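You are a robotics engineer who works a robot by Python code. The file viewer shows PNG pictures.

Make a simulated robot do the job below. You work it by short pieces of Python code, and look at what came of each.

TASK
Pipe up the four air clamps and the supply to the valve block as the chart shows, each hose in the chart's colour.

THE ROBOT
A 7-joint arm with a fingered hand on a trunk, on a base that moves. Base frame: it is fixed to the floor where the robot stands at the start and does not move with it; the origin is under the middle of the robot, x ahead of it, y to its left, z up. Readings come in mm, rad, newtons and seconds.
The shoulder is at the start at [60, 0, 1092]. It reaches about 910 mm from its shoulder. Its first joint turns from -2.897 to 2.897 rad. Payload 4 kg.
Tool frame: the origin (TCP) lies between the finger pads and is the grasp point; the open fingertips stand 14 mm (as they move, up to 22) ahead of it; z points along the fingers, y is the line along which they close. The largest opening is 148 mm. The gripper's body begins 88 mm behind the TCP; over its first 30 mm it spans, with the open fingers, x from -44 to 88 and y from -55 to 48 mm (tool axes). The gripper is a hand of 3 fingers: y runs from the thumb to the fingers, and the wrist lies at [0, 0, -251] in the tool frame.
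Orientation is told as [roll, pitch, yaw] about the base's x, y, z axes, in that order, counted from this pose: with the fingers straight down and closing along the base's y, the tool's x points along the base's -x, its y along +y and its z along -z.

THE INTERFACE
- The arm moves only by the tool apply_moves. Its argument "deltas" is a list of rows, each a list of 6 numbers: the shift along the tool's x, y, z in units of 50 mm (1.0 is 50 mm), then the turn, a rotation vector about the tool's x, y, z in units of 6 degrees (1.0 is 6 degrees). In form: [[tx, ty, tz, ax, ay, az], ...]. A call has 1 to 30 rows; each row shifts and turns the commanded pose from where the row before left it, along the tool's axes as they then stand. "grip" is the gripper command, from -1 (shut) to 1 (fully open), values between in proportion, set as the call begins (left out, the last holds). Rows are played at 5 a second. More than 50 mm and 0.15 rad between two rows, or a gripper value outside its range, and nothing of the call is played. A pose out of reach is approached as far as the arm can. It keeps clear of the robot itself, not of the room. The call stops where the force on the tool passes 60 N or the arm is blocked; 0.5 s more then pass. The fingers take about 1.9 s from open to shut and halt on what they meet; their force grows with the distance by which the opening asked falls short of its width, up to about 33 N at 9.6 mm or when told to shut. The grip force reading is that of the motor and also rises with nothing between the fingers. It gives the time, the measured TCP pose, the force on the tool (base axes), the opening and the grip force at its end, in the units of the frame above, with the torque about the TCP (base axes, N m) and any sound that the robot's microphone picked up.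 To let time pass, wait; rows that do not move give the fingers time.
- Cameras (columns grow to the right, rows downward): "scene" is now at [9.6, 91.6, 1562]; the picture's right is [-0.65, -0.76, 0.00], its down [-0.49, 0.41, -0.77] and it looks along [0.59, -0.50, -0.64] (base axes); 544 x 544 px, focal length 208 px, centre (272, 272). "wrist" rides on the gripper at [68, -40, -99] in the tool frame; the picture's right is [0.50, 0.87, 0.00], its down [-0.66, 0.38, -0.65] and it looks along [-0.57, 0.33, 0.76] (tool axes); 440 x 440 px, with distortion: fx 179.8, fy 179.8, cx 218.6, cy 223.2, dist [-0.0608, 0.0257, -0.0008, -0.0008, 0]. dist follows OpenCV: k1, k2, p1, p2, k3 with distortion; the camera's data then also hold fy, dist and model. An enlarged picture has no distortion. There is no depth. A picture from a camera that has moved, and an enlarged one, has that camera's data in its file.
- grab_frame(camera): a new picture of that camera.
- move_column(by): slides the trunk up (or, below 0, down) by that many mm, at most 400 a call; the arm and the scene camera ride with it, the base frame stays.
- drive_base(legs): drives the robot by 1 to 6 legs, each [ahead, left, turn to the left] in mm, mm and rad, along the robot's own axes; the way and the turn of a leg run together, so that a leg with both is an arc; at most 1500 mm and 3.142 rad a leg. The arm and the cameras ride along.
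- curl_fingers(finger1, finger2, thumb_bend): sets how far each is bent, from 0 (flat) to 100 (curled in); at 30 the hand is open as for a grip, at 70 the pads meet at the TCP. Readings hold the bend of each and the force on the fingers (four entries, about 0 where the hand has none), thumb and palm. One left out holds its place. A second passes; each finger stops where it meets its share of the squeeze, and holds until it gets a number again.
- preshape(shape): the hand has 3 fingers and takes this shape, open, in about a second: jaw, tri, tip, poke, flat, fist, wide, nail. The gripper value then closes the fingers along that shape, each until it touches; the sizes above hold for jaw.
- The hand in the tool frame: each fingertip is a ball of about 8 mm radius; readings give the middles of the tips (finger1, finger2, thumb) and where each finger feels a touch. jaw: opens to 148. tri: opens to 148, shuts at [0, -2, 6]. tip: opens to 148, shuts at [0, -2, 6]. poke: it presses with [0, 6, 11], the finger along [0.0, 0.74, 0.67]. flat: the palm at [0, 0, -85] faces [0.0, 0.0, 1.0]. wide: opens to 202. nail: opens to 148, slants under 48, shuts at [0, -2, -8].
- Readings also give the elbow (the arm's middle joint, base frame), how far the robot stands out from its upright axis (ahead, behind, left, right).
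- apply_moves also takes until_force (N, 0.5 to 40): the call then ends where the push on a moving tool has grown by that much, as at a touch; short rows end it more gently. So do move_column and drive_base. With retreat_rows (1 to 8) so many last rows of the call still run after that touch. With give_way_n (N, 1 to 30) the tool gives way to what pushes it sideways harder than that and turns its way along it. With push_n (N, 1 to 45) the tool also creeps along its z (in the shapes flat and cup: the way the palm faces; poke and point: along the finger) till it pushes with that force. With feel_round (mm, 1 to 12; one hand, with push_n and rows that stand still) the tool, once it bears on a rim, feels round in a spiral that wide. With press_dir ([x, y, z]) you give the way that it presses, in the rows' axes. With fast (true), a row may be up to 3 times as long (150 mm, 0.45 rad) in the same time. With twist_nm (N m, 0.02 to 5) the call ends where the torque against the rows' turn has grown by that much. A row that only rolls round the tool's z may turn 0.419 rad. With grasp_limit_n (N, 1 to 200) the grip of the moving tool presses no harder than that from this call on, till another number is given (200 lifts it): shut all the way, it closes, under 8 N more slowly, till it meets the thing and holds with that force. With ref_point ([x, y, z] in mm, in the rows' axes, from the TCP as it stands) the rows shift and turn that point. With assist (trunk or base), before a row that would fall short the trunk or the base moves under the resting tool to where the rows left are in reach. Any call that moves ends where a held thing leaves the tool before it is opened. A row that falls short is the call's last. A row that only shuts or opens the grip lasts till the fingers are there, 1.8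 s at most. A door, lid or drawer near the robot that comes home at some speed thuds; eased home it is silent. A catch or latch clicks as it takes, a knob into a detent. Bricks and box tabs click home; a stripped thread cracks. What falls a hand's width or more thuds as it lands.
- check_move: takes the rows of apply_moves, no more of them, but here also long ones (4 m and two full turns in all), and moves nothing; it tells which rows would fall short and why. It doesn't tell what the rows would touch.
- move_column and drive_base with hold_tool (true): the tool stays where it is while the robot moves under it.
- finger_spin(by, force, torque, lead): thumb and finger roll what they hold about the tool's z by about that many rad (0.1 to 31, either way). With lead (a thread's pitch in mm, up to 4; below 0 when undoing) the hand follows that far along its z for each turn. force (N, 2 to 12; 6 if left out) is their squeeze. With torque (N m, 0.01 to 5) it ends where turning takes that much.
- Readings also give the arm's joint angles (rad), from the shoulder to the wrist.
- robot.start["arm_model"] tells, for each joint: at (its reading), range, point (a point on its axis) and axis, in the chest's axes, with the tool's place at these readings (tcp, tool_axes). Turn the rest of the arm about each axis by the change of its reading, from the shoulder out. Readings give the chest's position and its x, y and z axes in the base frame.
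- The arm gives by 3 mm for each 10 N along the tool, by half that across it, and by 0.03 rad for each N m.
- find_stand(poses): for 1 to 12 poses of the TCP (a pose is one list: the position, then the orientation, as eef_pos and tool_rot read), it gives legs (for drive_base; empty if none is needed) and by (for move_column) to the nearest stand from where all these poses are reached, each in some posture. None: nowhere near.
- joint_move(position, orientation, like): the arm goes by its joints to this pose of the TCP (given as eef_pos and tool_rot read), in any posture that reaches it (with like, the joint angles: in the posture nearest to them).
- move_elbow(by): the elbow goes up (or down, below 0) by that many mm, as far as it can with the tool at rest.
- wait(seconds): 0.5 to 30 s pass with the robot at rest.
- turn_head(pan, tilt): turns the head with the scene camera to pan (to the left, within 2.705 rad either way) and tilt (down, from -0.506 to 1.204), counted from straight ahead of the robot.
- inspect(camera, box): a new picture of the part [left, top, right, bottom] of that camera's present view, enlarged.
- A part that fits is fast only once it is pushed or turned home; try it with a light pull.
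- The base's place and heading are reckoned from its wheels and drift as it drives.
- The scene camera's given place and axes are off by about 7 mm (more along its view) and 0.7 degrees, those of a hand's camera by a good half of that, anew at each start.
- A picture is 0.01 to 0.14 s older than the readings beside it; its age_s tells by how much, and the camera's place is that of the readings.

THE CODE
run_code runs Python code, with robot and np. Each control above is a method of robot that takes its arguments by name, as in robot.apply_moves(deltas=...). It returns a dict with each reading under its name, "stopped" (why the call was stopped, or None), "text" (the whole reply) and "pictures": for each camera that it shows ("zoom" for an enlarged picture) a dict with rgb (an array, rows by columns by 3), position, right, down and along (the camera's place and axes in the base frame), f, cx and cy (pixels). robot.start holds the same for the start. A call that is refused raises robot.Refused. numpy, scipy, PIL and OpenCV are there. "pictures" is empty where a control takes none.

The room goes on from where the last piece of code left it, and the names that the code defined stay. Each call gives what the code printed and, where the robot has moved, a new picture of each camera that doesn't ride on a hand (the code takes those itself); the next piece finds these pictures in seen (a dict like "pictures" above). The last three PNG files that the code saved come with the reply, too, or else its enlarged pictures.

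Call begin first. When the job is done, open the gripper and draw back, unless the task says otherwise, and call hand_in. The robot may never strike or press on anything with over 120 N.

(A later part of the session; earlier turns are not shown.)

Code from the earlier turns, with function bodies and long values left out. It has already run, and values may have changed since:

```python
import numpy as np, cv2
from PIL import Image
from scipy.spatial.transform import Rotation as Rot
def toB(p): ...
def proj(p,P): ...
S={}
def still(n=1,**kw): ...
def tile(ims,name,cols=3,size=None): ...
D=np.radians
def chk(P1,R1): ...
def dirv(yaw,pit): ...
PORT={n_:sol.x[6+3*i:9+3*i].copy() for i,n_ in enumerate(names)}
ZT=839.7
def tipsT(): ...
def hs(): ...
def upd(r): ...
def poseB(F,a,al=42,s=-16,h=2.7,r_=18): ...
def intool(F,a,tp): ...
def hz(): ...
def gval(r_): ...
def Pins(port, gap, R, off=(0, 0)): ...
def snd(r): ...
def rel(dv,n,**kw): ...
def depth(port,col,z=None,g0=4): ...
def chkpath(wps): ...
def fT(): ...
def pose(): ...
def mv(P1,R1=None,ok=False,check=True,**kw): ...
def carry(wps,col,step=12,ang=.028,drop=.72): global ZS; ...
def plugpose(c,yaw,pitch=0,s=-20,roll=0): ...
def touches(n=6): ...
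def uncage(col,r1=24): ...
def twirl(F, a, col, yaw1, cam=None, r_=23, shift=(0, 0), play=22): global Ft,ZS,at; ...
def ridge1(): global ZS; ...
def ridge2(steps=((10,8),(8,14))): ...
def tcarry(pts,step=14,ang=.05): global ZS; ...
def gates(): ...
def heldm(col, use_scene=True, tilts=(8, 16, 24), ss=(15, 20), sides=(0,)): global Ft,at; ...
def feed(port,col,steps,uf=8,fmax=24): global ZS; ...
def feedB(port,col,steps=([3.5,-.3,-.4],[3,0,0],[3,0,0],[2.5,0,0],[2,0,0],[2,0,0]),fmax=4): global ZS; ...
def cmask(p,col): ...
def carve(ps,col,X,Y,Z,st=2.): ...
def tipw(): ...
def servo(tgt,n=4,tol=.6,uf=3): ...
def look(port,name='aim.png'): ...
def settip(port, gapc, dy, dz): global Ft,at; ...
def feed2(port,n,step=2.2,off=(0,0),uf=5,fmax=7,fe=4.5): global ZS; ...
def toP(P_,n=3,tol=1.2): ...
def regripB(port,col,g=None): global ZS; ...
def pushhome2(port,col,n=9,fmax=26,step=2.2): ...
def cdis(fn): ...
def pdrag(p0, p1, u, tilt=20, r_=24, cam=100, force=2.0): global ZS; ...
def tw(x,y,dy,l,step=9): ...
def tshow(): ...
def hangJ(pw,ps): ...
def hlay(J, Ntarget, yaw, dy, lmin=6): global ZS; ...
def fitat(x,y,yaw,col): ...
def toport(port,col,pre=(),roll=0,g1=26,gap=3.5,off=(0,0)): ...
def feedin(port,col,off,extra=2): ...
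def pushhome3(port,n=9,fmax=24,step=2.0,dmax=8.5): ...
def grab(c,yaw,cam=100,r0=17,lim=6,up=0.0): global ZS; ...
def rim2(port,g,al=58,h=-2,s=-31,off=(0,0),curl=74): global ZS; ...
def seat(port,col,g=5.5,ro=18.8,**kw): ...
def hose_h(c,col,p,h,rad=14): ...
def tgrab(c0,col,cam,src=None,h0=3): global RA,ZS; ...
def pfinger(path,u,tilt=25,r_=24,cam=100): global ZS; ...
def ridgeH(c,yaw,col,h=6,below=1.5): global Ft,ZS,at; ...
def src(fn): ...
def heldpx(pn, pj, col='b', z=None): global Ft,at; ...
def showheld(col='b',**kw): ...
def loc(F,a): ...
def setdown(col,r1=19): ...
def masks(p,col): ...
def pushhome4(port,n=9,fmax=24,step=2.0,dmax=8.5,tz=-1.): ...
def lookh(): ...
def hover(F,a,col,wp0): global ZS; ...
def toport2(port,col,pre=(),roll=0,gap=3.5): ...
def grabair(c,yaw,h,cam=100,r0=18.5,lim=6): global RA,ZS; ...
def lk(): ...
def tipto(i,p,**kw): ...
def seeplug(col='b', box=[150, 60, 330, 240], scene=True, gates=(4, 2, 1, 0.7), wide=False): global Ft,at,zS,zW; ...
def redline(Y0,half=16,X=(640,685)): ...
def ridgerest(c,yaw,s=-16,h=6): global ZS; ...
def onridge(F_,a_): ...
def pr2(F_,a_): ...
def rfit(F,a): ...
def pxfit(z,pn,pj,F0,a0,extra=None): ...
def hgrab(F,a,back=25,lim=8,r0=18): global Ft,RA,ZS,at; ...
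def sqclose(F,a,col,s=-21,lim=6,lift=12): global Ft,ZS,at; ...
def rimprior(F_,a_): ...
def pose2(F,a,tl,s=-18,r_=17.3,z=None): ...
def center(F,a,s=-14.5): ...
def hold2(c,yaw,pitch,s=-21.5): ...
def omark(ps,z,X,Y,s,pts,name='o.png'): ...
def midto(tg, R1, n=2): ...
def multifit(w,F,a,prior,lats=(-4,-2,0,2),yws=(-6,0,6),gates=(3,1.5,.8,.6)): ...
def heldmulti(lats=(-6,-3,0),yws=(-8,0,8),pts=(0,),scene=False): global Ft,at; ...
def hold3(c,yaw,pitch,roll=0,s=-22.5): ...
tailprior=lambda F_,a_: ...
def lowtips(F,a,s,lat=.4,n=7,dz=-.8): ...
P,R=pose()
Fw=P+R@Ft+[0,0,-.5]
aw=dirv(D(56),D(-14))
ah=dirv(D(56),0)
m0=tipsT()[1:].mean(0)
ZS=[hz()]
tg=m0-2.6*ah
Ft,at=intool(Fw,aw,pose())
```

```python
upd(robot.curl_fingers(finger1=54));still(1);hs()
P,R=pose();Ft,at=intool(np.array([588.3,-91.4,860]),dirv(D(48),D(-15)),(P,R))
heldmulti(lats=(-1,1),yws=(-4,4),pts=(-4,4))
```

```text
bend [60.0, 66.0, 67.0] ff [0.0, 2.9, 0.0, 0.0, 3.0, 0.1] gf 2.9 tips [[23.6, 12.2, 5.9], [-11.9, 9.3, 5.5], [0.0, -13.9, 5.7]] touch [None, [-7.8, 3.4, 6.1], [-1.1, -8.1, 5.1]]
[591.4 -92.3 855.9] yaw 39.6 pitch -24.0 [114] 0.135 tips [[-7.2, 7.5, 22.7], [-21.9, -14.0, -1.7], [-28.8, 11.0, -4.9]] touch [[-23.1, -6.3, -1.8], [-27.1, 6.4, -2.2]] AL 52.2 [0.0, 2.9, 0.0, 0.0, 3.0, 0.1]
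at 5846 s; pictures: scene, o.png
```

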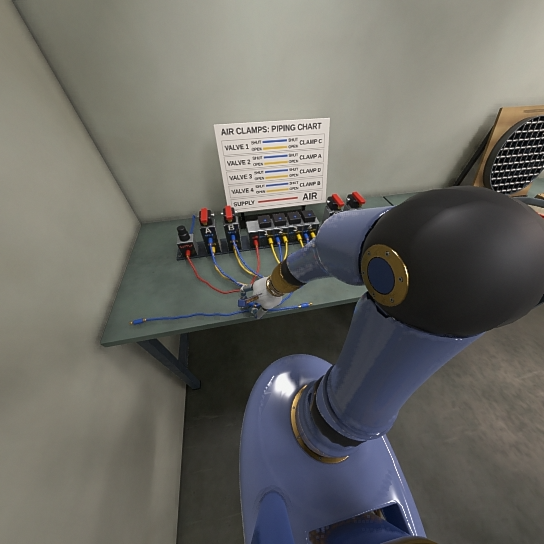

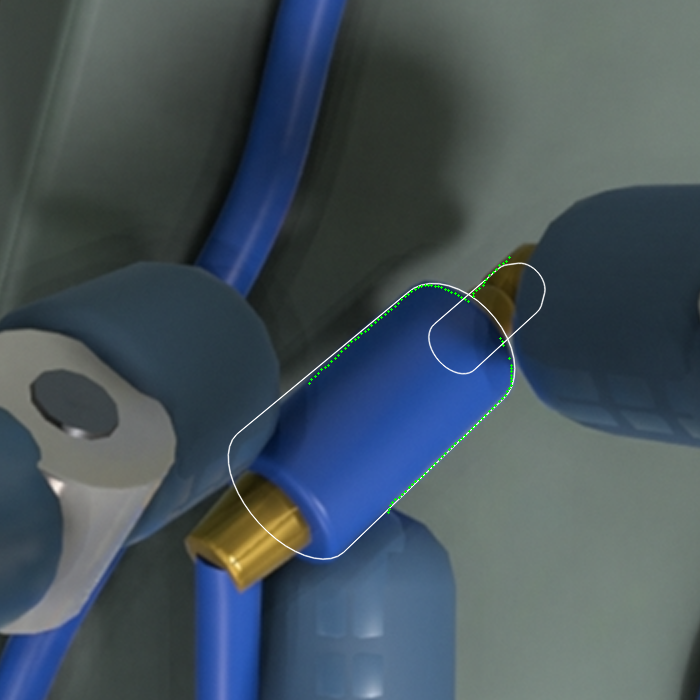

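```python
upd(robot.wait(seconds=2));hs()
P,R=pose();Ft,at=intool(np.array([589.3,-91.4,859]),dirv(D(46),D(-17)),(P,R))
heldmulti(lats=(-1,1),yws=(-4,4),pts=(-4,4))
```

```text
bend [60.0, 66.0, 67.0] ff [0.1, 3.0, 0.0, 0.1, 2.9, 0.0] gf 3.1 tips [[23.4, 13.3, 5.3], [-11.9, 9.3, 5.5], [0.0, -13.9, 5.7]] touch [None, [-7.7, 3.9, 6.4], [-2.7, -8.2, 5.3]]
[591.9 -92.4 855.2] yaw 39.1 pitch -25.1 [116] 0.134 tips [[-8.3, 6.9, 23.8], [-22.3, -13.8, -1.5], [-29.4, 11.1, -4.9]] touch [[-23.1, -6.4, -1.5], [-28.2, 5.6, -3.4]] AL 53.1 [0.1, 3.0, 0.0, 0.1, 2.9, 0.0]
at 5848 s; pictures: scene, o.png
```

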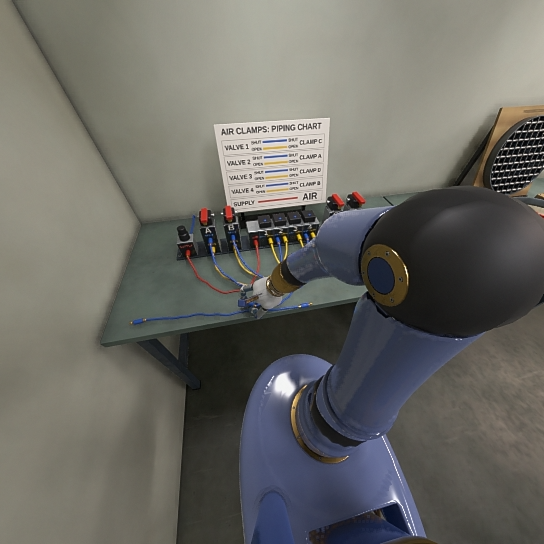

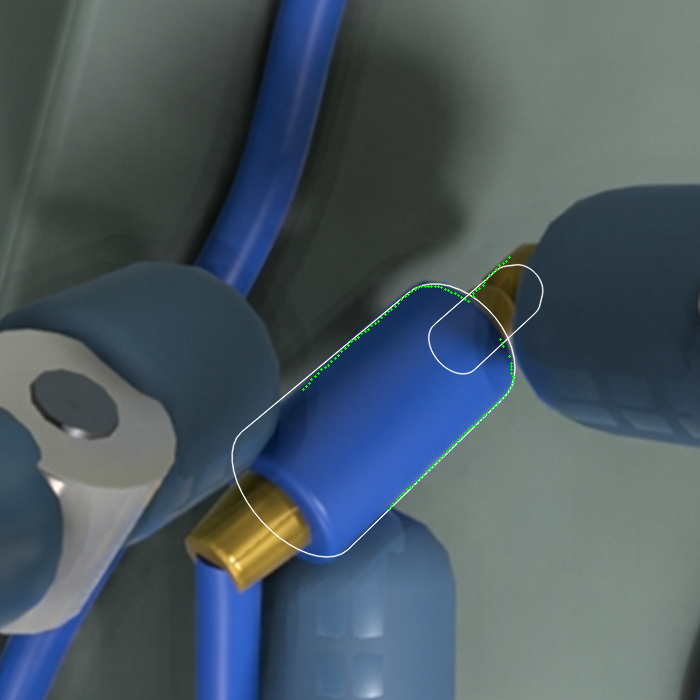

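```python
r=robot.curl_fingers(finger1=52);upd(r);print(r['text'][:700]);hs()
```

```text
time: 5849.2
eef_pos: [487.7, -321.6, 871.3]
tool_rot: [0.258, 0.467, -2.015]
force: [-0.7, 0.0, -0.6]
mean force: [-0.17, 0.04, 0.08]
moment: [0.02, 0.02, 0.02]
gripper_width: 27.1
grasp_force: 3.1
shape: fingers
bend: [56.0, 66.0, 67.0]
finger forces: [0.0, 2.8, 0.0, 0.1, 3.0, 0.0]
fingertips: [[29.2, 16.5, 5.7], [-11.9, 9.3, 5.5], [0.0, -13.9, 5.7]]
touch: [-, [-8.4, 4.3, 7.0], [-2.4, -8.4, 4.6]]
joint angles: [0.497, 0.0, 0.567, 2.52, 1.002, 0.499, -0.695]
elbow: [175.3, -321.6, 1326.9]
trunk travel left (down, up): [-428.0, 162.0]
robot x, y, heading: [84.8, -288.8, -0.402]
stands out: [418.0, 315.0, 324.0, 297.0]
chest position: [86.6, -285.4, 992.7]
chest axes: [[0.9216, -0.3881, 0.0]
bend [56.0, 66.0, 67.0] ff [0.0, 2.8, 0.0, 0.1, 3.0, 0.0] gf 3.1 tips [[29.2, 16.5, 5.7], [-11.9, 9.3, 5.5], [0.0, -13.9, 5.7]] touch [None, [-8.4, 4.3, 7.0], [-2.4, -8.4, 4.6]]
at 5849 s; pictures: scene
```

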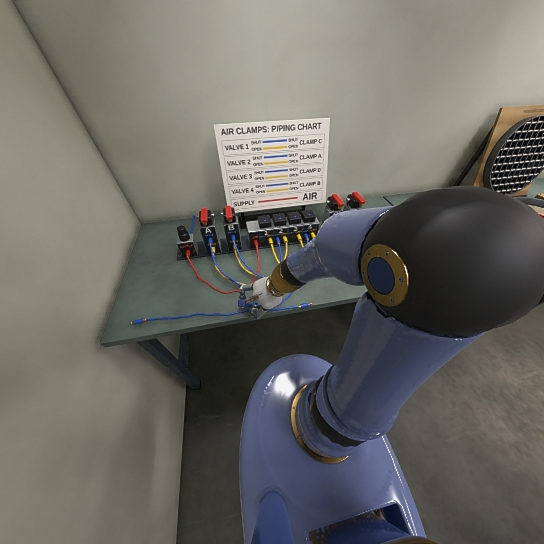

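```python
P,R=pose();Ft,at=intool(np.array([589.3,-91.4,859]),dirv(D(46),D(-17)),(P,R))
heldmulti(lats=(-1,1),yws=(-4,4),pts=(-4,4))
```

```text
[590.2 -91.5 858.3] yaw 45.6 pitch -15.5 [161] 0.155 tips [[2.6, 5.6, 26.7], [-22.4, -13.2, -1.0], [-27.1, 12.4, -2.4]] touch [[-22.0, -6.4, -1.3], [-26.7, 7.0, -0.7]] AL 44.9 [0.0, 2.8, 0.0, 0.1, 3.0, 0.0]
at 5849 s; pictures: o.png
```

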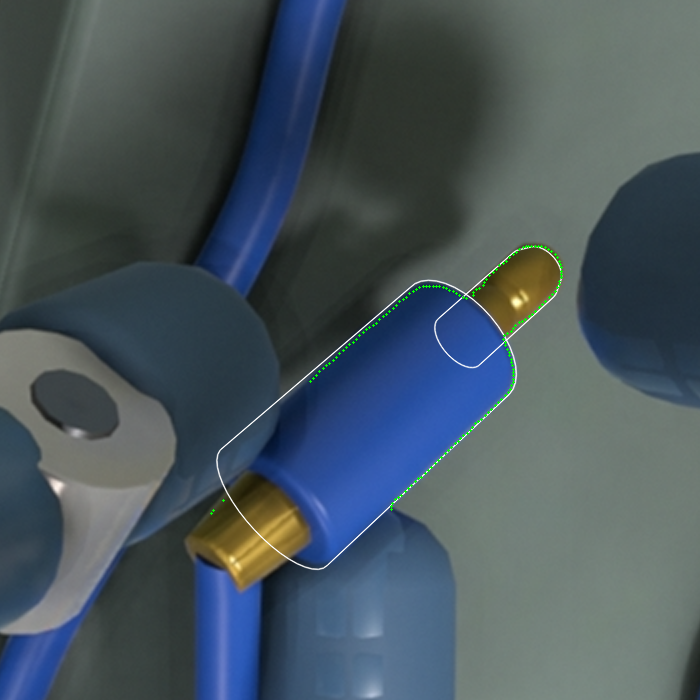

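```python
AL=45
wps=[plugpose((590,-106,ZT+34),48,-13),plugpose((620,-100,878),44,-8),plugpose((645,-100,884),37,-3),plugpose((664,-113,894),29),plugpose((685,-135,898),19),plugpose((709,-159,898),10),plugpose((738,-178,896),3),plugpose((770,-187,892),0)]
t=chkpath(wps);print(t)
if t.startswith('every'): carry(wps,'b',step=6,ang=.03,drop=.7)
```

```text
every row is in reach
[ 585. -109.  882.] 2.95 0.0 [56.0, 66.0, 67.0] [0.522, 0.03, 0.539, 2.473, 1.009, 0.569, -0.757]
[617. -98. 885.] 2.95 0.0 [56.0, 66.0, 67.0] [0.52, 0.094, 0.552, 2.443, 1.208, 0.51, -0.899]
[ 641. -104.  891.] 2.95 0.0 [56.0, 66.0, 67.0] [0.536, 0.103, 0.56, 2.464, 1.504, 0.463, -1.107]
[ 659. -112.  902.] 3.0 0.0 [56.0, 66.0, 67.0] [0.517, 0.072, 0.567, 2.491, 1.803, 0.394, -1.257]
[ 682. -137.  905.] 2.95 0.0 [56.0, 66.0, 67.0] [0.496, 0.084, 0.545, 2.473, 2.042, 0.314, -1.365]
[ 704. -160.  904.] 2.95 0.0 [56.0, 66.0, 67.0] [0.421, 0.108, 0.485, 2.433, 2.349, 0.218, -1.538]
[ 732. -176.  904.] 2.9 0.1 [56.0, 66.0, 67.0] [0.211, 0.161, 0.283, 2.36, 2.742, 0.176, -1.82]
[ 766. -186.  898.] 3.0 0.0 [56.0, 66.0, 67.0] [-0.038, 0.239, 0.009, 2.264, 2.719, 0.18, -1.756]
at 5864 s; pictures: scene, t.png
```

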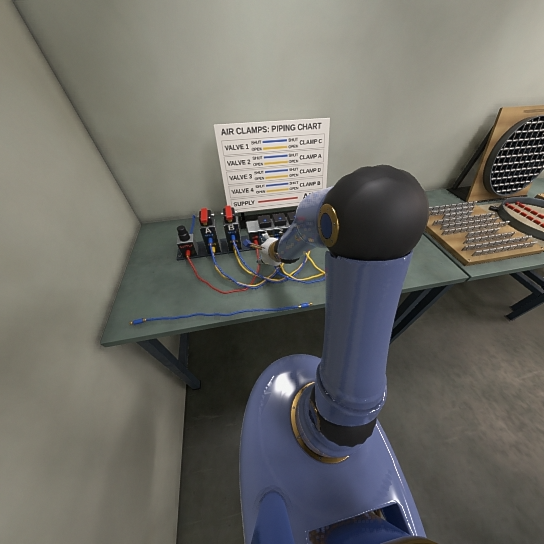

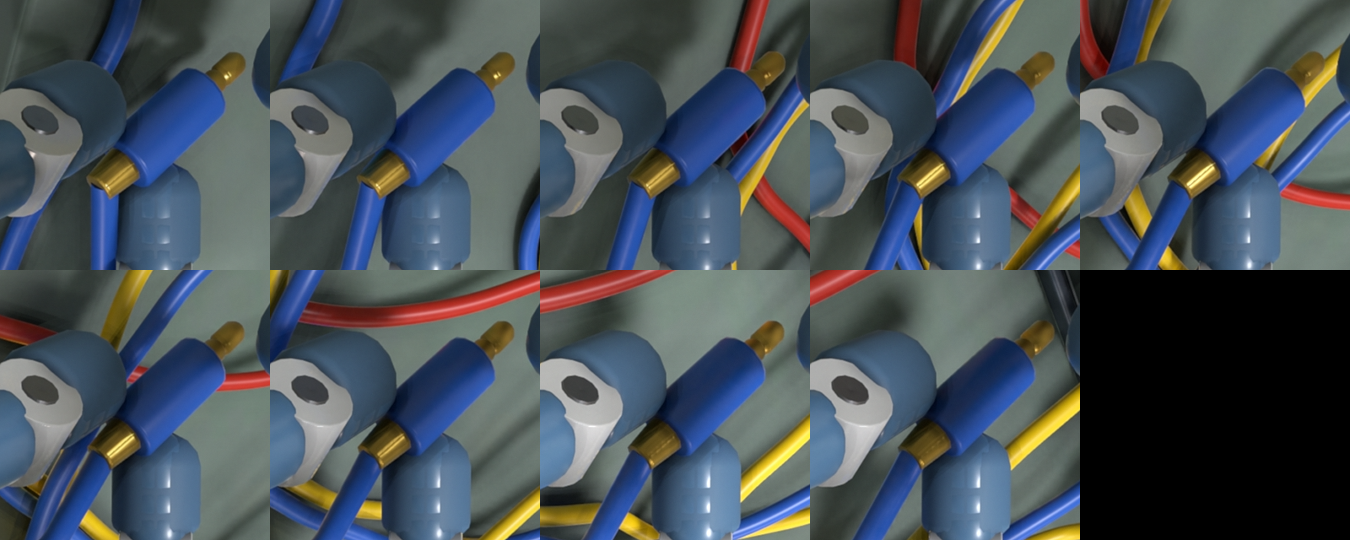

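```python
p=PORT['1S'];print(p)
print(chkpath([plugpose((p[0]-62,p[1],p[2]+2),0),plugpose((p[0]-46,p[1],p[2]),0),plugpose((p[0]-24,p[1],p[2]),0),poseB(p-[5,0,0],np.array([1.,0,0]),52,s=-31,h=-2,r_=13),poseB(p,np.array([1.,0,0]),58,s=-22,h=0,r_=15.5)]))
```

```text
[ 858.479 -187.806  882.912]
every row is in reach
at 5864 s; pictures: scene
```

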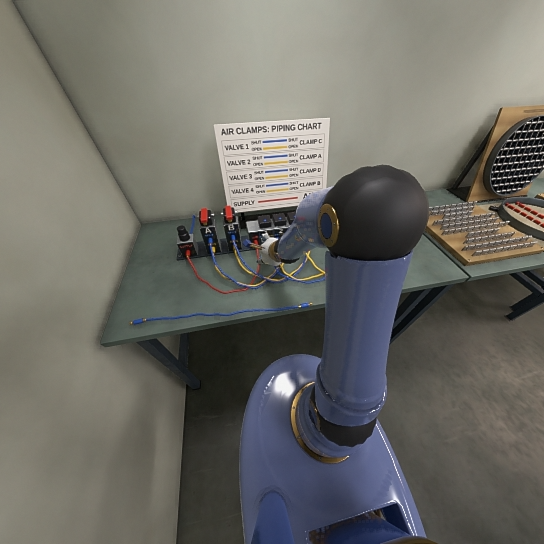

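```python
heldmulti(lats=(0,),yws=(0,),pts=(0,))
off=toport2('1S','b',gap=7);hs();print((tipsT()-PORT['1S']).round(1))
```

```text
[ 790.4 -186.   892.3] yaw 1.4 pitch 0.6 [117] 0.113 tips [[2.7, 5.1, 25.9], [-22.8, -12.8, -1.9], [-27.0, 12.9, -3.0]] touch [[-21.8, -6.3, -1.2], [-25.4, 6.5, -0.2]] AL 45.1 [0.0, 3.0, 0.0, 0.0, 3.0, 0.1]
[ 792. -186.  893.] 2.95 0.0 [56.0, 66.0, 67.0] [-0.154, 0.311, -0.11, 2.173, 2.606, 0.159, -1.595]
[ 807. -189.  890.] 3.2 0.1 [56.0, 66.0, 67.0] [-0.18, 0.356, -0.148, 2.117, 2.47, 0.157, -1.452]
ring (array([ 0. , -1. , -1.4]), 0.72) [-13.   -1.8   0. ] [ 1.    -0.002  0.   ]
tip-port [-6.2  1.2 -1. ] [-2.2  0.3  0.6] [0.0, 3.3, 0.0, 0.0, 3.4, 0.0]
off [-0.6 -0.6] axis [ 1.    -0.003 -0.001] [-0.168, 0.368, -0.133, 2.094, 2.457, 0.147, -1.44]
bend [56.0, 66.0, 67.0] ff [0.0, 3.3, 0.0, 0.0, 3.4, 0.0] gf 3.4 tips [[29.2, 16.5, 5.7], [-12.2, 7.6, 5.9], [0.0, -13.9, 5.7]] touch [None, [-8.5, 3.8, 5.4], [-1.8, -7.4, 4.8]]
[[-17.2   6.1  25.7]
 [-43.4 -10.4  -3.2]
 [-46.8  14.1  -3.2]]
at 5870 s; pictures: scene, t.png, o.png, aim.png
```

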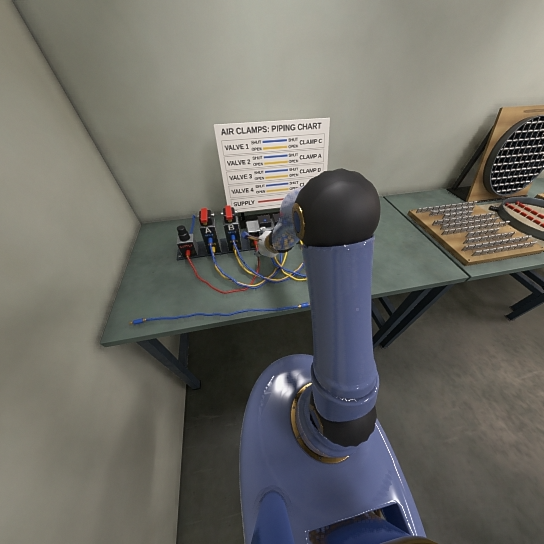

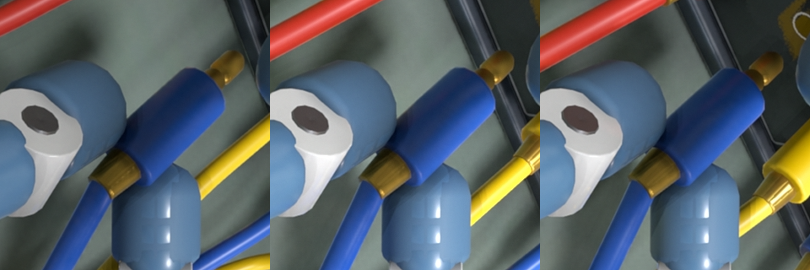

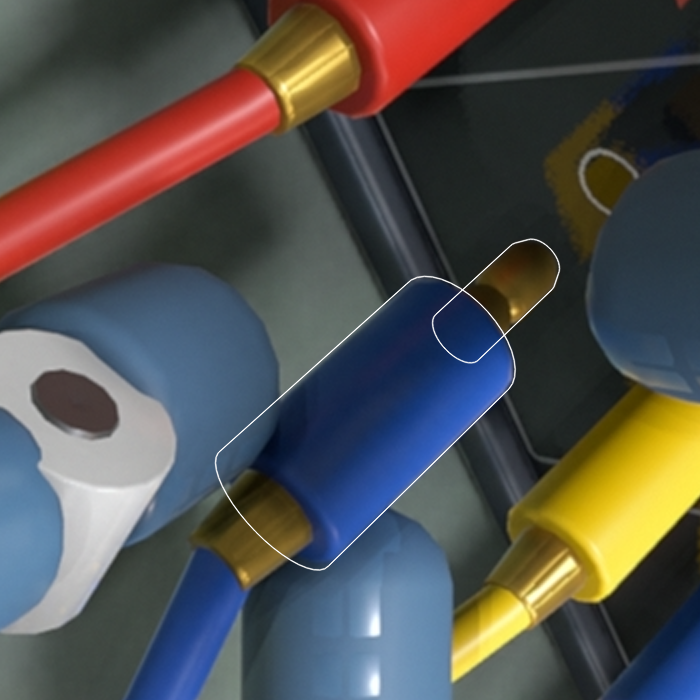

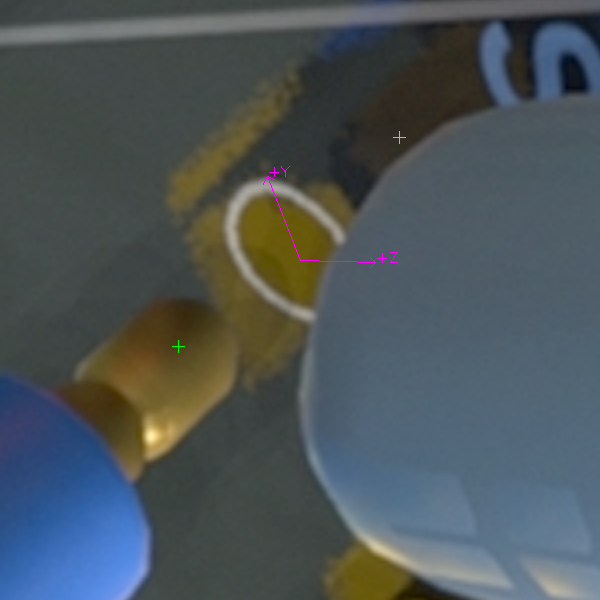

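```python
R=Rot.from_rotvec(np.array([1.,0,0])*D(-11)).as_matrix()@pose()[1]
mv(Pins('1S',8,R,(0,-.3)),R,step=1.5,ang=.02,until_force=3);still(2);print(fT(),S['finger forces'],(tipw()-PORT['1S']).round(1),S['joint angles'])
look('1S','o.png')
for i in range(4):
    upd(robot.curl_fingers(finger1=66));print(S['bend'],S['finger forces'])
    if S['bend'][0]>=66: break
still(1);Image.fromarray(hz()['rgb']).save('t.png');look('1S');print((tipsT()-PORT['1S']).round(1))
```

```text
[-0.  -0.4 -0.5] [0.0, 2.8, 0.1, 0.1, 3.0, 0.1] [-8.2 -0.5  1. ] [-0.684, 0.44, -0.644, 2.089, 2.409, 0.117, -1.346]
tip-port [-8.2 -0.5  1. ] [-0.  -0.4 -0.5] [0.0, 2.8, 0.1, 0.1, 3.0, 0.1]
[57.0, 66.0, 67.0] [0.2, 3.0, 0.0, 0.0, 3.0, 0.0]
[60.0, 66.0, 67.0] [0.0, 2.9, 0.0, 0.0, 3.1, 0.1]
[64.0, 66.0, 67.0] [0.0, 2.9, 0.1, 0.0, 2.9, 0.1]
[66.0, 66.0, 67.0] [0.2, 2.8, 0.0, 0.0, 3.0, 0.0]
tip-port [-8.2 -0.5  1. ] [ 0.3 -0.1 -0.7] [0.3, 3.0, 0.0, 0.0, 3.0, 0.0]
[[-31.    5.4  13.9]
 [-44.8 -12.6   1.3]
 [-48.8  11.8  -3.6]]
at 5877 s; pictures: scene, o.png, t.png, aim.png
```

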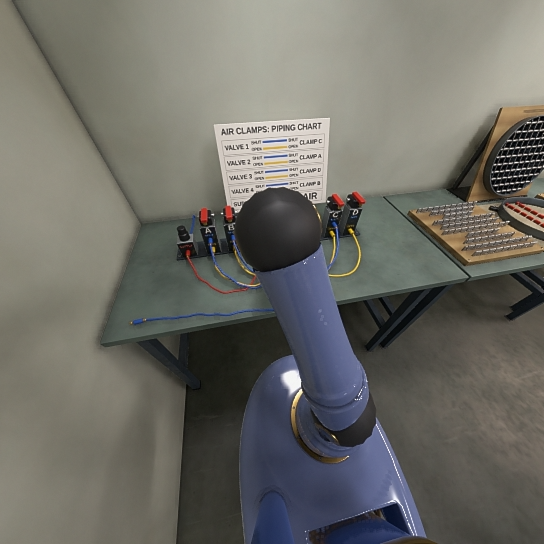

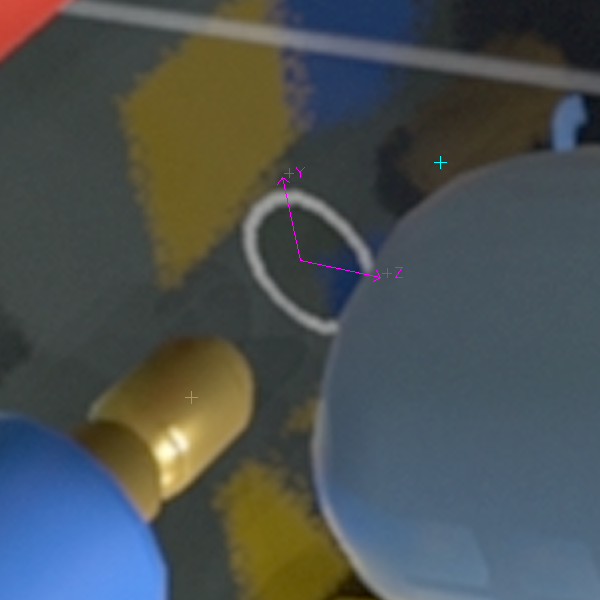

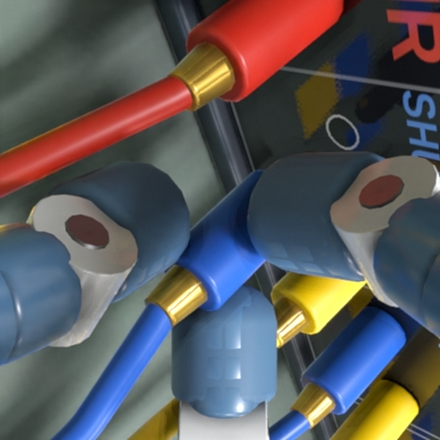

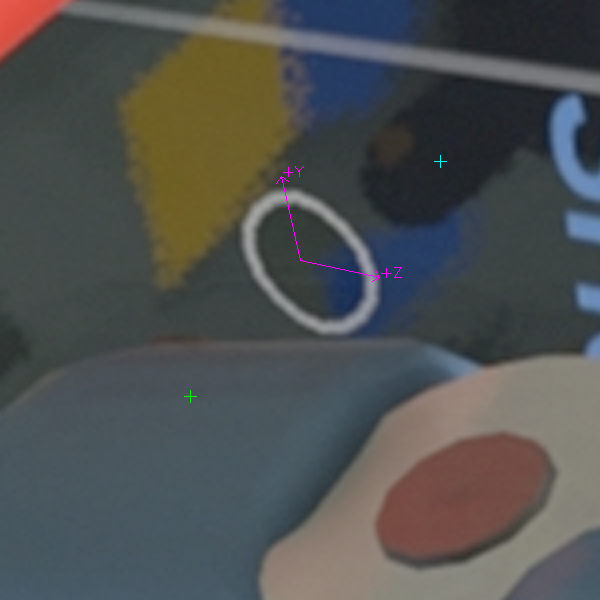

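```python
def aimto(port,gap,off,n=4,tol=.45):
    for i in range(n):
        e=PORT[port]+[-gap,off[0],off[1]]-tipw()
        if np.abs(e[1:]).max()<tol and abs(e[0])<1: break
        r=rel(np.clip(e*.65,-2,2),2,until_force=3);still(1)
        if r['stopped']: print('touch');break
    look(port)
aimto('1S',5,(1.0,2.4));print(S['joint angles'])
```

```text
tip-port [-5.7  1.4  2.2] [-1.   0.5 -0.5] [0.2, 3.0, 0.0, 0.0, 3.0, 0.0]
[-0.674, 0.44, -0.628, 2.079, 2.402, 0.108, -1.34]
at 5879 s; pictures: scene, aim.png
```

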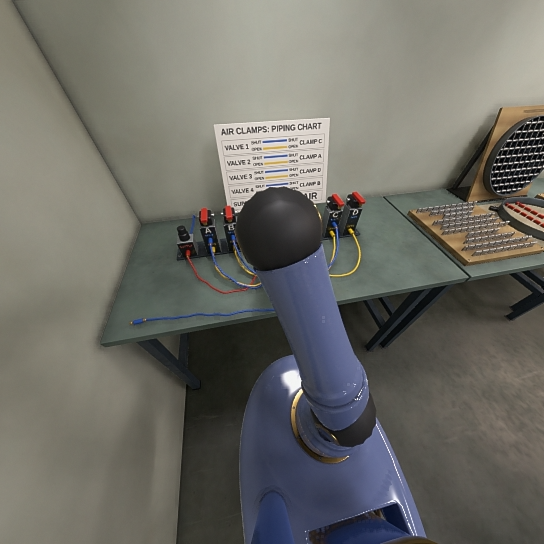

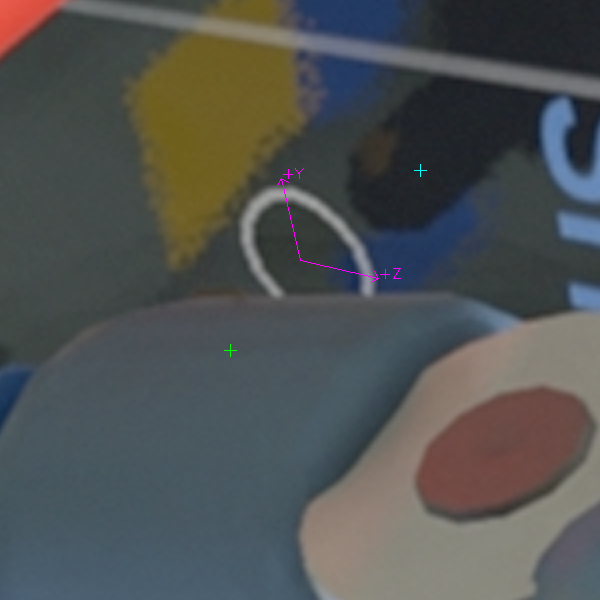

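```python
feed2('1S',7,step=2.0,off=(1.2,2.2),uf=3,fmax=4.2,fe=3.0)
look('1S');hs();print((tipsT()-PORT['1S']).round(1))
```

```text
[-4.  -0.3  2.9] [ 0.  -0.1  0.3] [0.2 3.  3. ] [26.0, 25.2, 25.8] False []
[-1.8  1.2  1.6] [-0.   0.5  0.5] [0.2 3.  3. ] [26.0, 25.2, 25.8] False []
[-1.   0.7  2.9] [-0.6 -1.1  0.1] [0.1 3.  2.9] [26.0, 25.2, 25.8] False []
[2.4 1.8 0.6] [0.1 0.5 0.2] [0.2 3.  2.9] [26.0, 25.2, 25.8] False []
[3.8 2.3 2.2] [-1.3 -0.1  0. ] [0.  3.  3.2] [26.0, 25.2, 25.8] False []
[5.  0.1 2.6] [-2.9  0.5  0.3] [0.  3.3 3.4] [25.7, 24.7, 25.8] False []
[6.4 0.6 2.9] [-4.8 -0.6  0.2] [0.1 3.8 3.3] [27.2, 25.6, 25.8] False []
tip-port [6.4 0.6 2.9] [-4.8 -0.6  0.2] [0.1, 3.8, 0.0, 0.1, 3.3, 0.0]
bend [66.0, 66.0, 67.0] ff [0.1, 3.8, 0.0, 0.1, 3.3, 0.0] gf 3.9 tips [[14.0, 7.8, 6.2], [-13.2, 8.0, 5.6], [0.0, -13.9, 5.7]] touch [None, [-8.5, 2.0, 6.3], [-3.0, -9.3, 5.2]]
[[-16.4   6.6  15.8]
 [-31.4 -12.    2.8]
 [-34.2  13.   -1.7]]
at 5886 s; pictures: scene, t.png, aim.png
```

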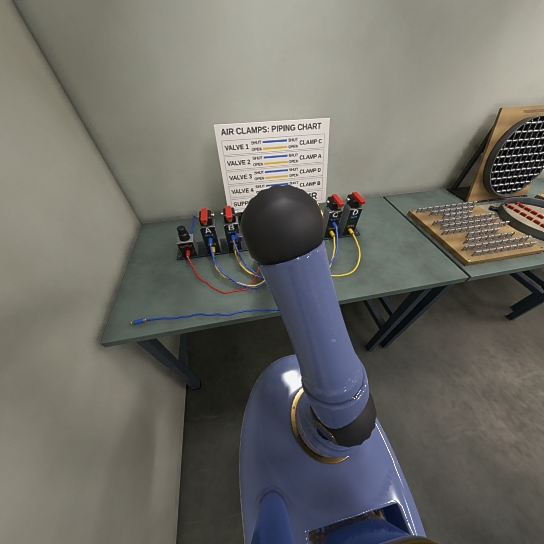

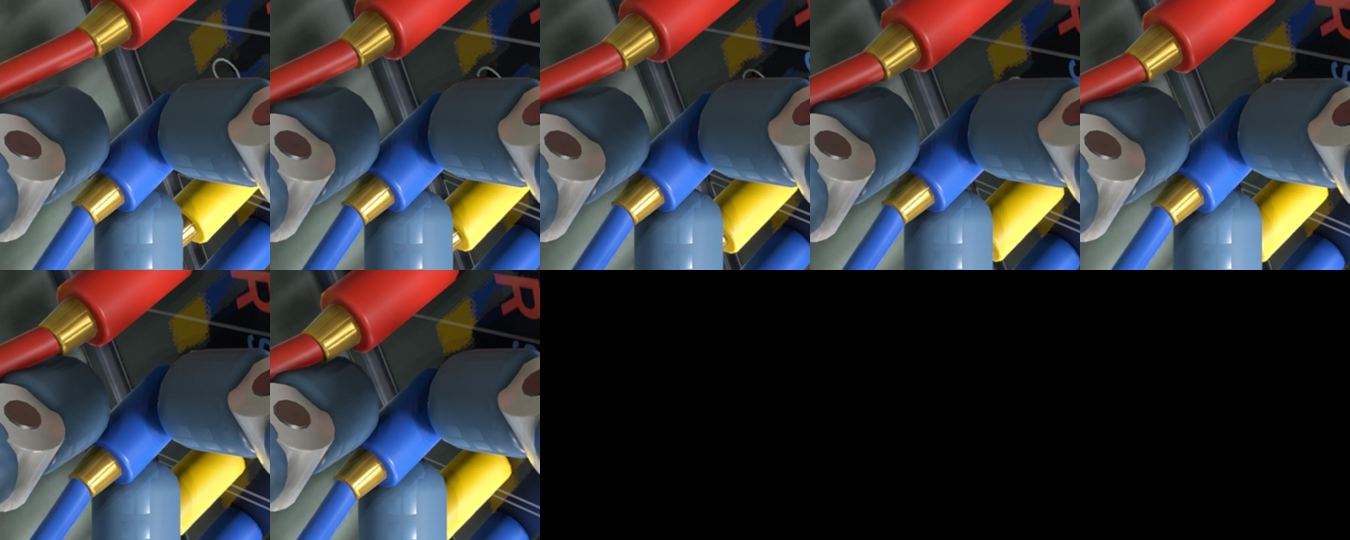

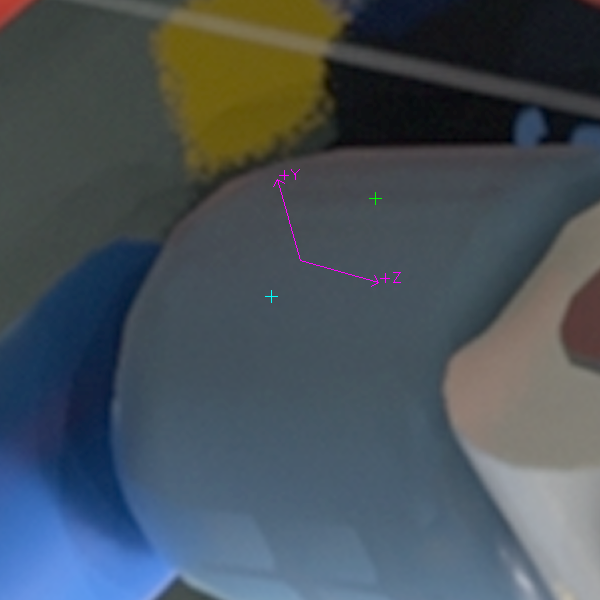

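```python
ZS=[hz()]
for i in range(2):
    e=PORT['1S']+[0,1.2,2.2]-tipw();r=rel(np.r_[1.3,np.clip(e[1:]*.5,-.6,.6)],2,until_force=3);still(2);ZS.append(hz());print((tipw()-PORT['1S']).round(1),fT(),S['finger forces'],S['fingertips'],snd(r))
    if fT()[0]<-6.8: break
upd(robot.curl_fingers(finger1=64));ZS.append(hz());print((tipsT()-PORT['1S']).round(1))
F_,a_,im=depth('1S','b',ZS[-1],6);Image.fromarray(im[60:760,100:800]).save('o.png');tile([z_['rgb'] for z_ in ZS],'t.png',4,330)
```

```text
[9.3 0.4 1.9] [-3.2  0.2 -0.2] [0.1, 2.2, 0.0, 0.1, 2.0, 0.0] [[14.0, 7.8, 6.2], [-11.6, 6.9, 4.9], [-0.1, -12.5, 5.9]] []
[9.6 0.9 1.9] [-2.2 -1.2 -0.3] [0.0, 2.8, 0.0, 0.1, 1.9, 0.0] [[14.0, 7.8, 6.2], [-11.6, 6.9, 4.9], [-0.1, -12.5, 5.9]] []
[[-11.7   6.9  17.1]
 [-28.3 -10.    2.6]
 [-30.3  12.   -2.1]]
gap 7.9 off [-0.4  0.3] axis [ 0.999  0.035 -0.032] [48] 0.181
at 5889 s; pictures: scene, o.png, t.png
```

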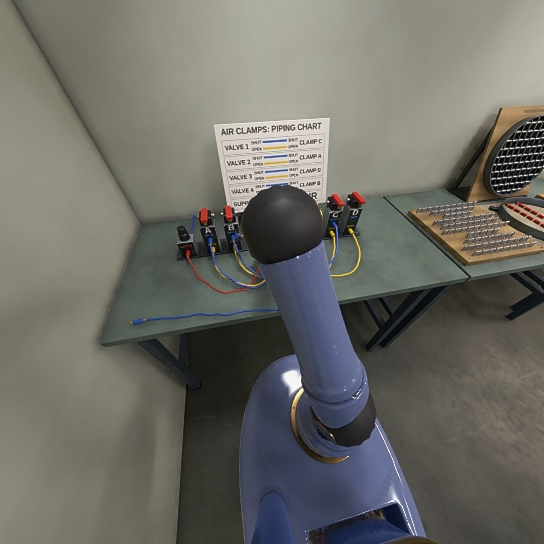

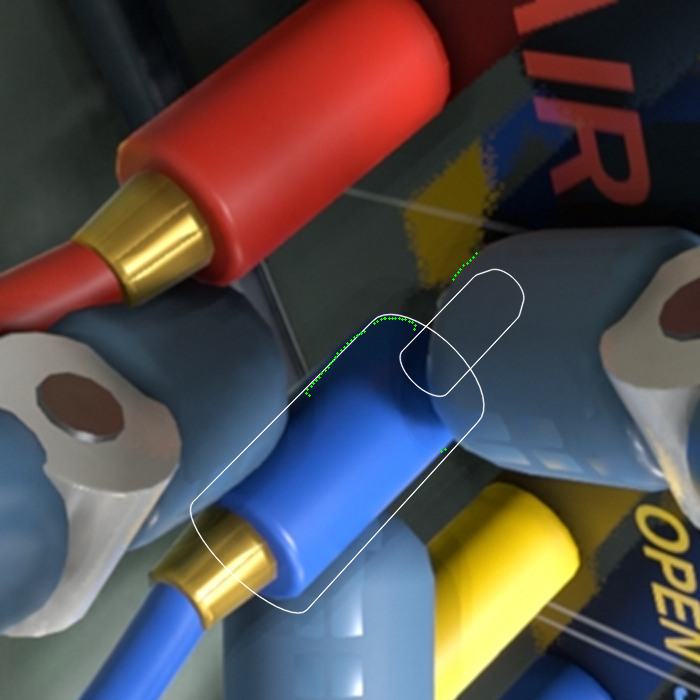

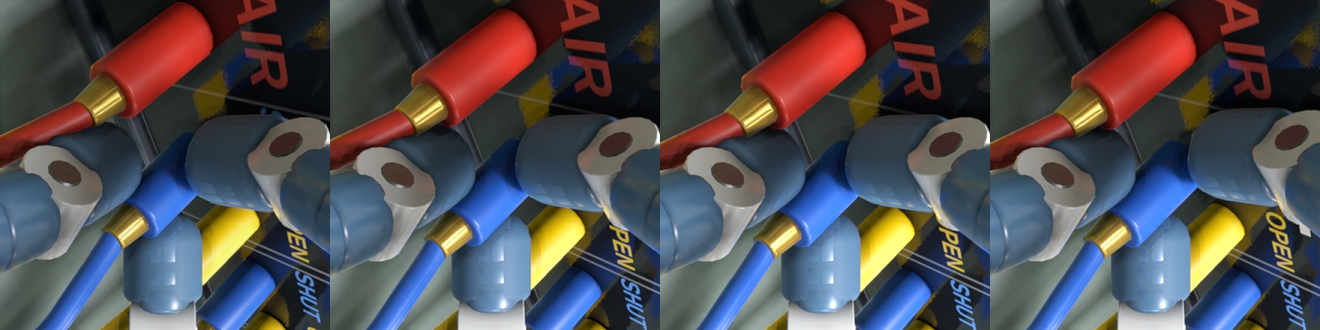

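```python
w=ZS[-1];im=np.ascontiguousarray(cv2.resize(np.asarray(w['rgb']).astype(np.uint8),None,fx=2,fy=2,interpolation=cv2.INTER_CUBIC))
print(list(PORT.keys()))
def rims(im,w,port,gs,r_=7,s=-26):
    th=np.linspace(0,2*np.pi,60)
    for g,c_ in zip(gs,[(0,255,0),(255,255,0),(255,0,255)]):
        pts=PORT[port]+np.c_[np.full(60,s-g),r_*np.cos(th),r_*np.sin(th)];u=(proj(w,toB(pts))*2+.5)*16
        cv2.polylines(im,[u.astype(np.int32)],True,c_,1,cv2.LINE_AA,4)
rims(im,w,'AIR',(0,));rims(im,w,'1S',(4,6,8))
Image.fromarray(im[160:760,100:600]).resize((750,900)).save('o.png')
```

```text
['SUP', 'AO', 'AS', 'BO', 'BS', 'CO', 'CS', 'DO', 'DS', 'AIR', '1S', '1O', '2S', '2O', '3S', '3O', '4S', '4O']
at 5889 s; pictures: o.png
```

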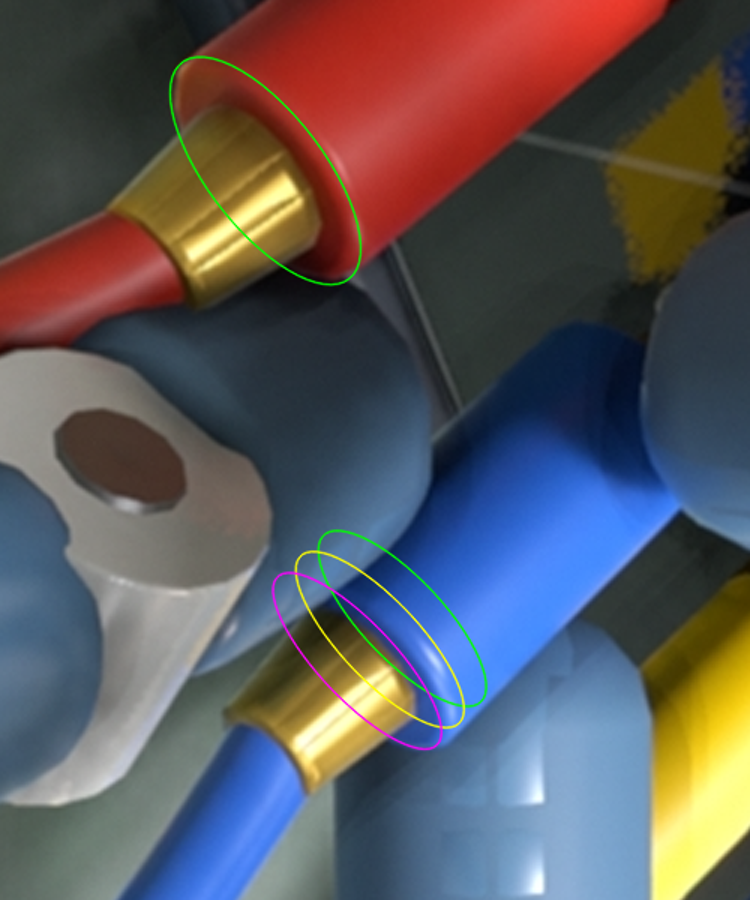

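```python
still(1,grasp_limit_n=16);upd(robot.curl_fingers(finger2=72,thumb_bend=72));still(1);hs();print(fT());ZS=[hz()]
for i in range(3):
    f=fT();r=rel([1.3,np.clip(f[1]*.2,-.5,.5),np.clip(f[2]*.2,-.5,.5)],2,until_force=5);s_=snd(r);still(2);ZS.append(hz());print((tipsT()-PORT['1S']).round(1).tolist(),fT(),S['finger forces'],s_)
    if fT()[0]<-9 or S['finger forces'][1]<2: break
w=ZS[-1];im=np.ascontiguousarray(cv2.resize(np.asarray(w['rgb']).astype(np.uint8),None,fx=2,fy=2,interpolation=cv2.INTER_CUBIC))
rims(im,w,'AIR',(0,));rims(im,w,'1S',(4,6,8))
Image.fromarray(im[160:760,100:600]).resize((600,720)).save('o.png')
```

```text
bend [64.0, 66.0, 70.0] ff [0.1, 4.4, 0.0, 0.1, 4.0, 0.1] gf 4.1 tips [[16.0, 9.5, 5.7], [-11.7, 7.0, 6.9], [0.0, -11.2, 6.6]] touch [None, [-8.7, 3.6, 7.4], [-2.2, -6.9, 6.4]]
[-3.9 -0.6  0.1]
[[-10.6, 7.4, 17.1], [-25.6, -9.2, 0.9], [-28.0, 11.6, -2.0]] [-5.  -0.3 -0.7] [0.7, 4.4, 0.1, 0.0, 4.0, 0.0] []
[[-8.9, 8.5, 16.4], [-25.2, -8.7, 1.5], [-27.6, 12.1, -1.5]] [-7.1  1.  -1.1] [4.2, 4.4, 0.1, 0.1, 3.9, 0.1] []
[[-9.7, 8.2, 17.3], [-24.6, -10.8, 1.5], [-25.2, 11.3, -1.8]] [-9.6  0.7 -1.3] [5.3, 4.6, 0.0, 0.0, 4.0, 0.1] []
at 5896 s; pictures: scene, o.png
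```

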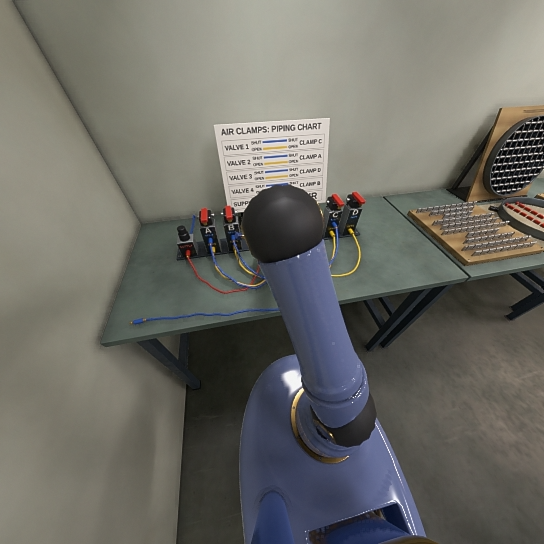

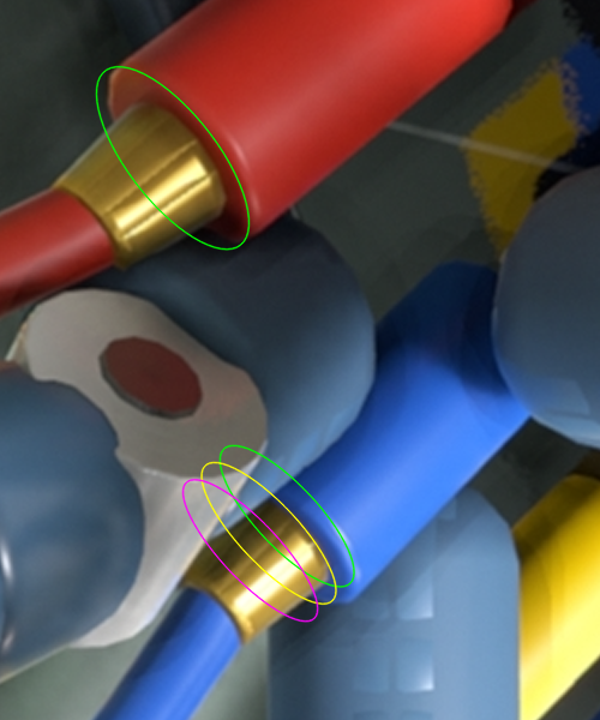

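```python
rel([-1.2,0,0],1);still(1,grip=gval(17.5),grasp_limit_n=200);still(1);print(fT(),S['finger forces'],(tipsT()-PORT['1S']).round(1).tolist());Z0=[hz()]
t=tipsT()[1:].mean(0)-PORT['1S'];r=rel([-9,-t[1]*.8,-t[2]*.5],5,until_force=5);still(1);print(r['stopped'],fT(),S['finger forces'],(tipsT()-PORT['1S']).round(1).tolist());Z0.append(hz())
P_,R_=poseB(PORT['1S']-[5.3,0,0],np.array([1.,0,0]),50,s=-31,h=-1.5,r_=13);print(chk(P_,R_),chk(P_+[7,0,0],R_))
tile([z_['rgb'] for z_ in Z0],'t.png',2,440)
```

```text
[-2.6  1.5  1.8] [2.1, 2.7, 0.0, 0.1, 0.0, 0.0] [[-10.4, 6.4, 16.5], [-25.8, -13.9, 3.2], [-29.9, 16.3, -3.1]]
None [1.  0.3 0.4] [0.1, 0.0, 0.0, 0.0, 0.0, 0.0] [[-16.3, 6.2, 16.8], [-33.5, -14.7, 1.3], [-36.6, 14.7, -4.0]]
every row is in reach every row is in reach
at 5900 s; pictures: scene, t.png
```

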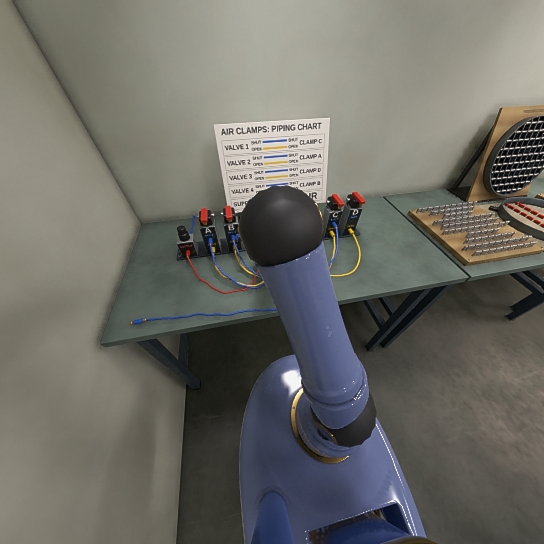

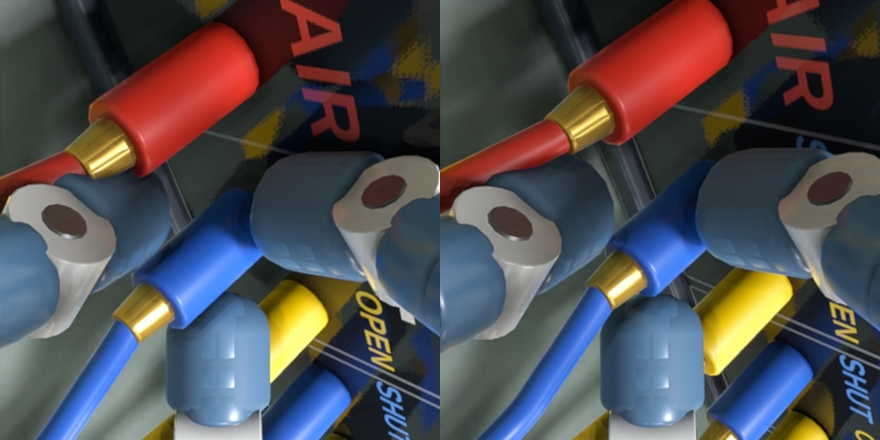

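```python
rim2('1S',5.3,al=50,h=-1.5);print(S['joint angles'])
w=ZS[-1];im=np.ascontiguousarray(cv2.resize(np.asarray(w['rgb']).astype(np.uint8),None,fx=2,fy=2,interpolation=cv2.INTER_CUBIC))
rims(im,w,'AIR',(0,));rims(im,w,'1S',(4,6,8))
tile([ZS[0]['rgb'],im],'t.png',2,560)
```

```text
to rim [ 0.3  0.4 -0.6] [1.5 0.2 2.6] [0.0, 0.1, 0.0, 0.1, 0.1, 0.1] False
[0.7, 11.2, 0.0, 0.0, 15.3, 0.0] [65.0, 67.0, 70.0] [[-19.0, -0.6, 15.6], [-33.1, -13.0, 0.0], [-32.9, 4.8, 0.6]] [-6.9  4.   0.1]
[-0.709, 0.48, -0.705, 2.126, 2.567, 0.283, -1.265]
at 5906 s; pictures: scene, t.png
```

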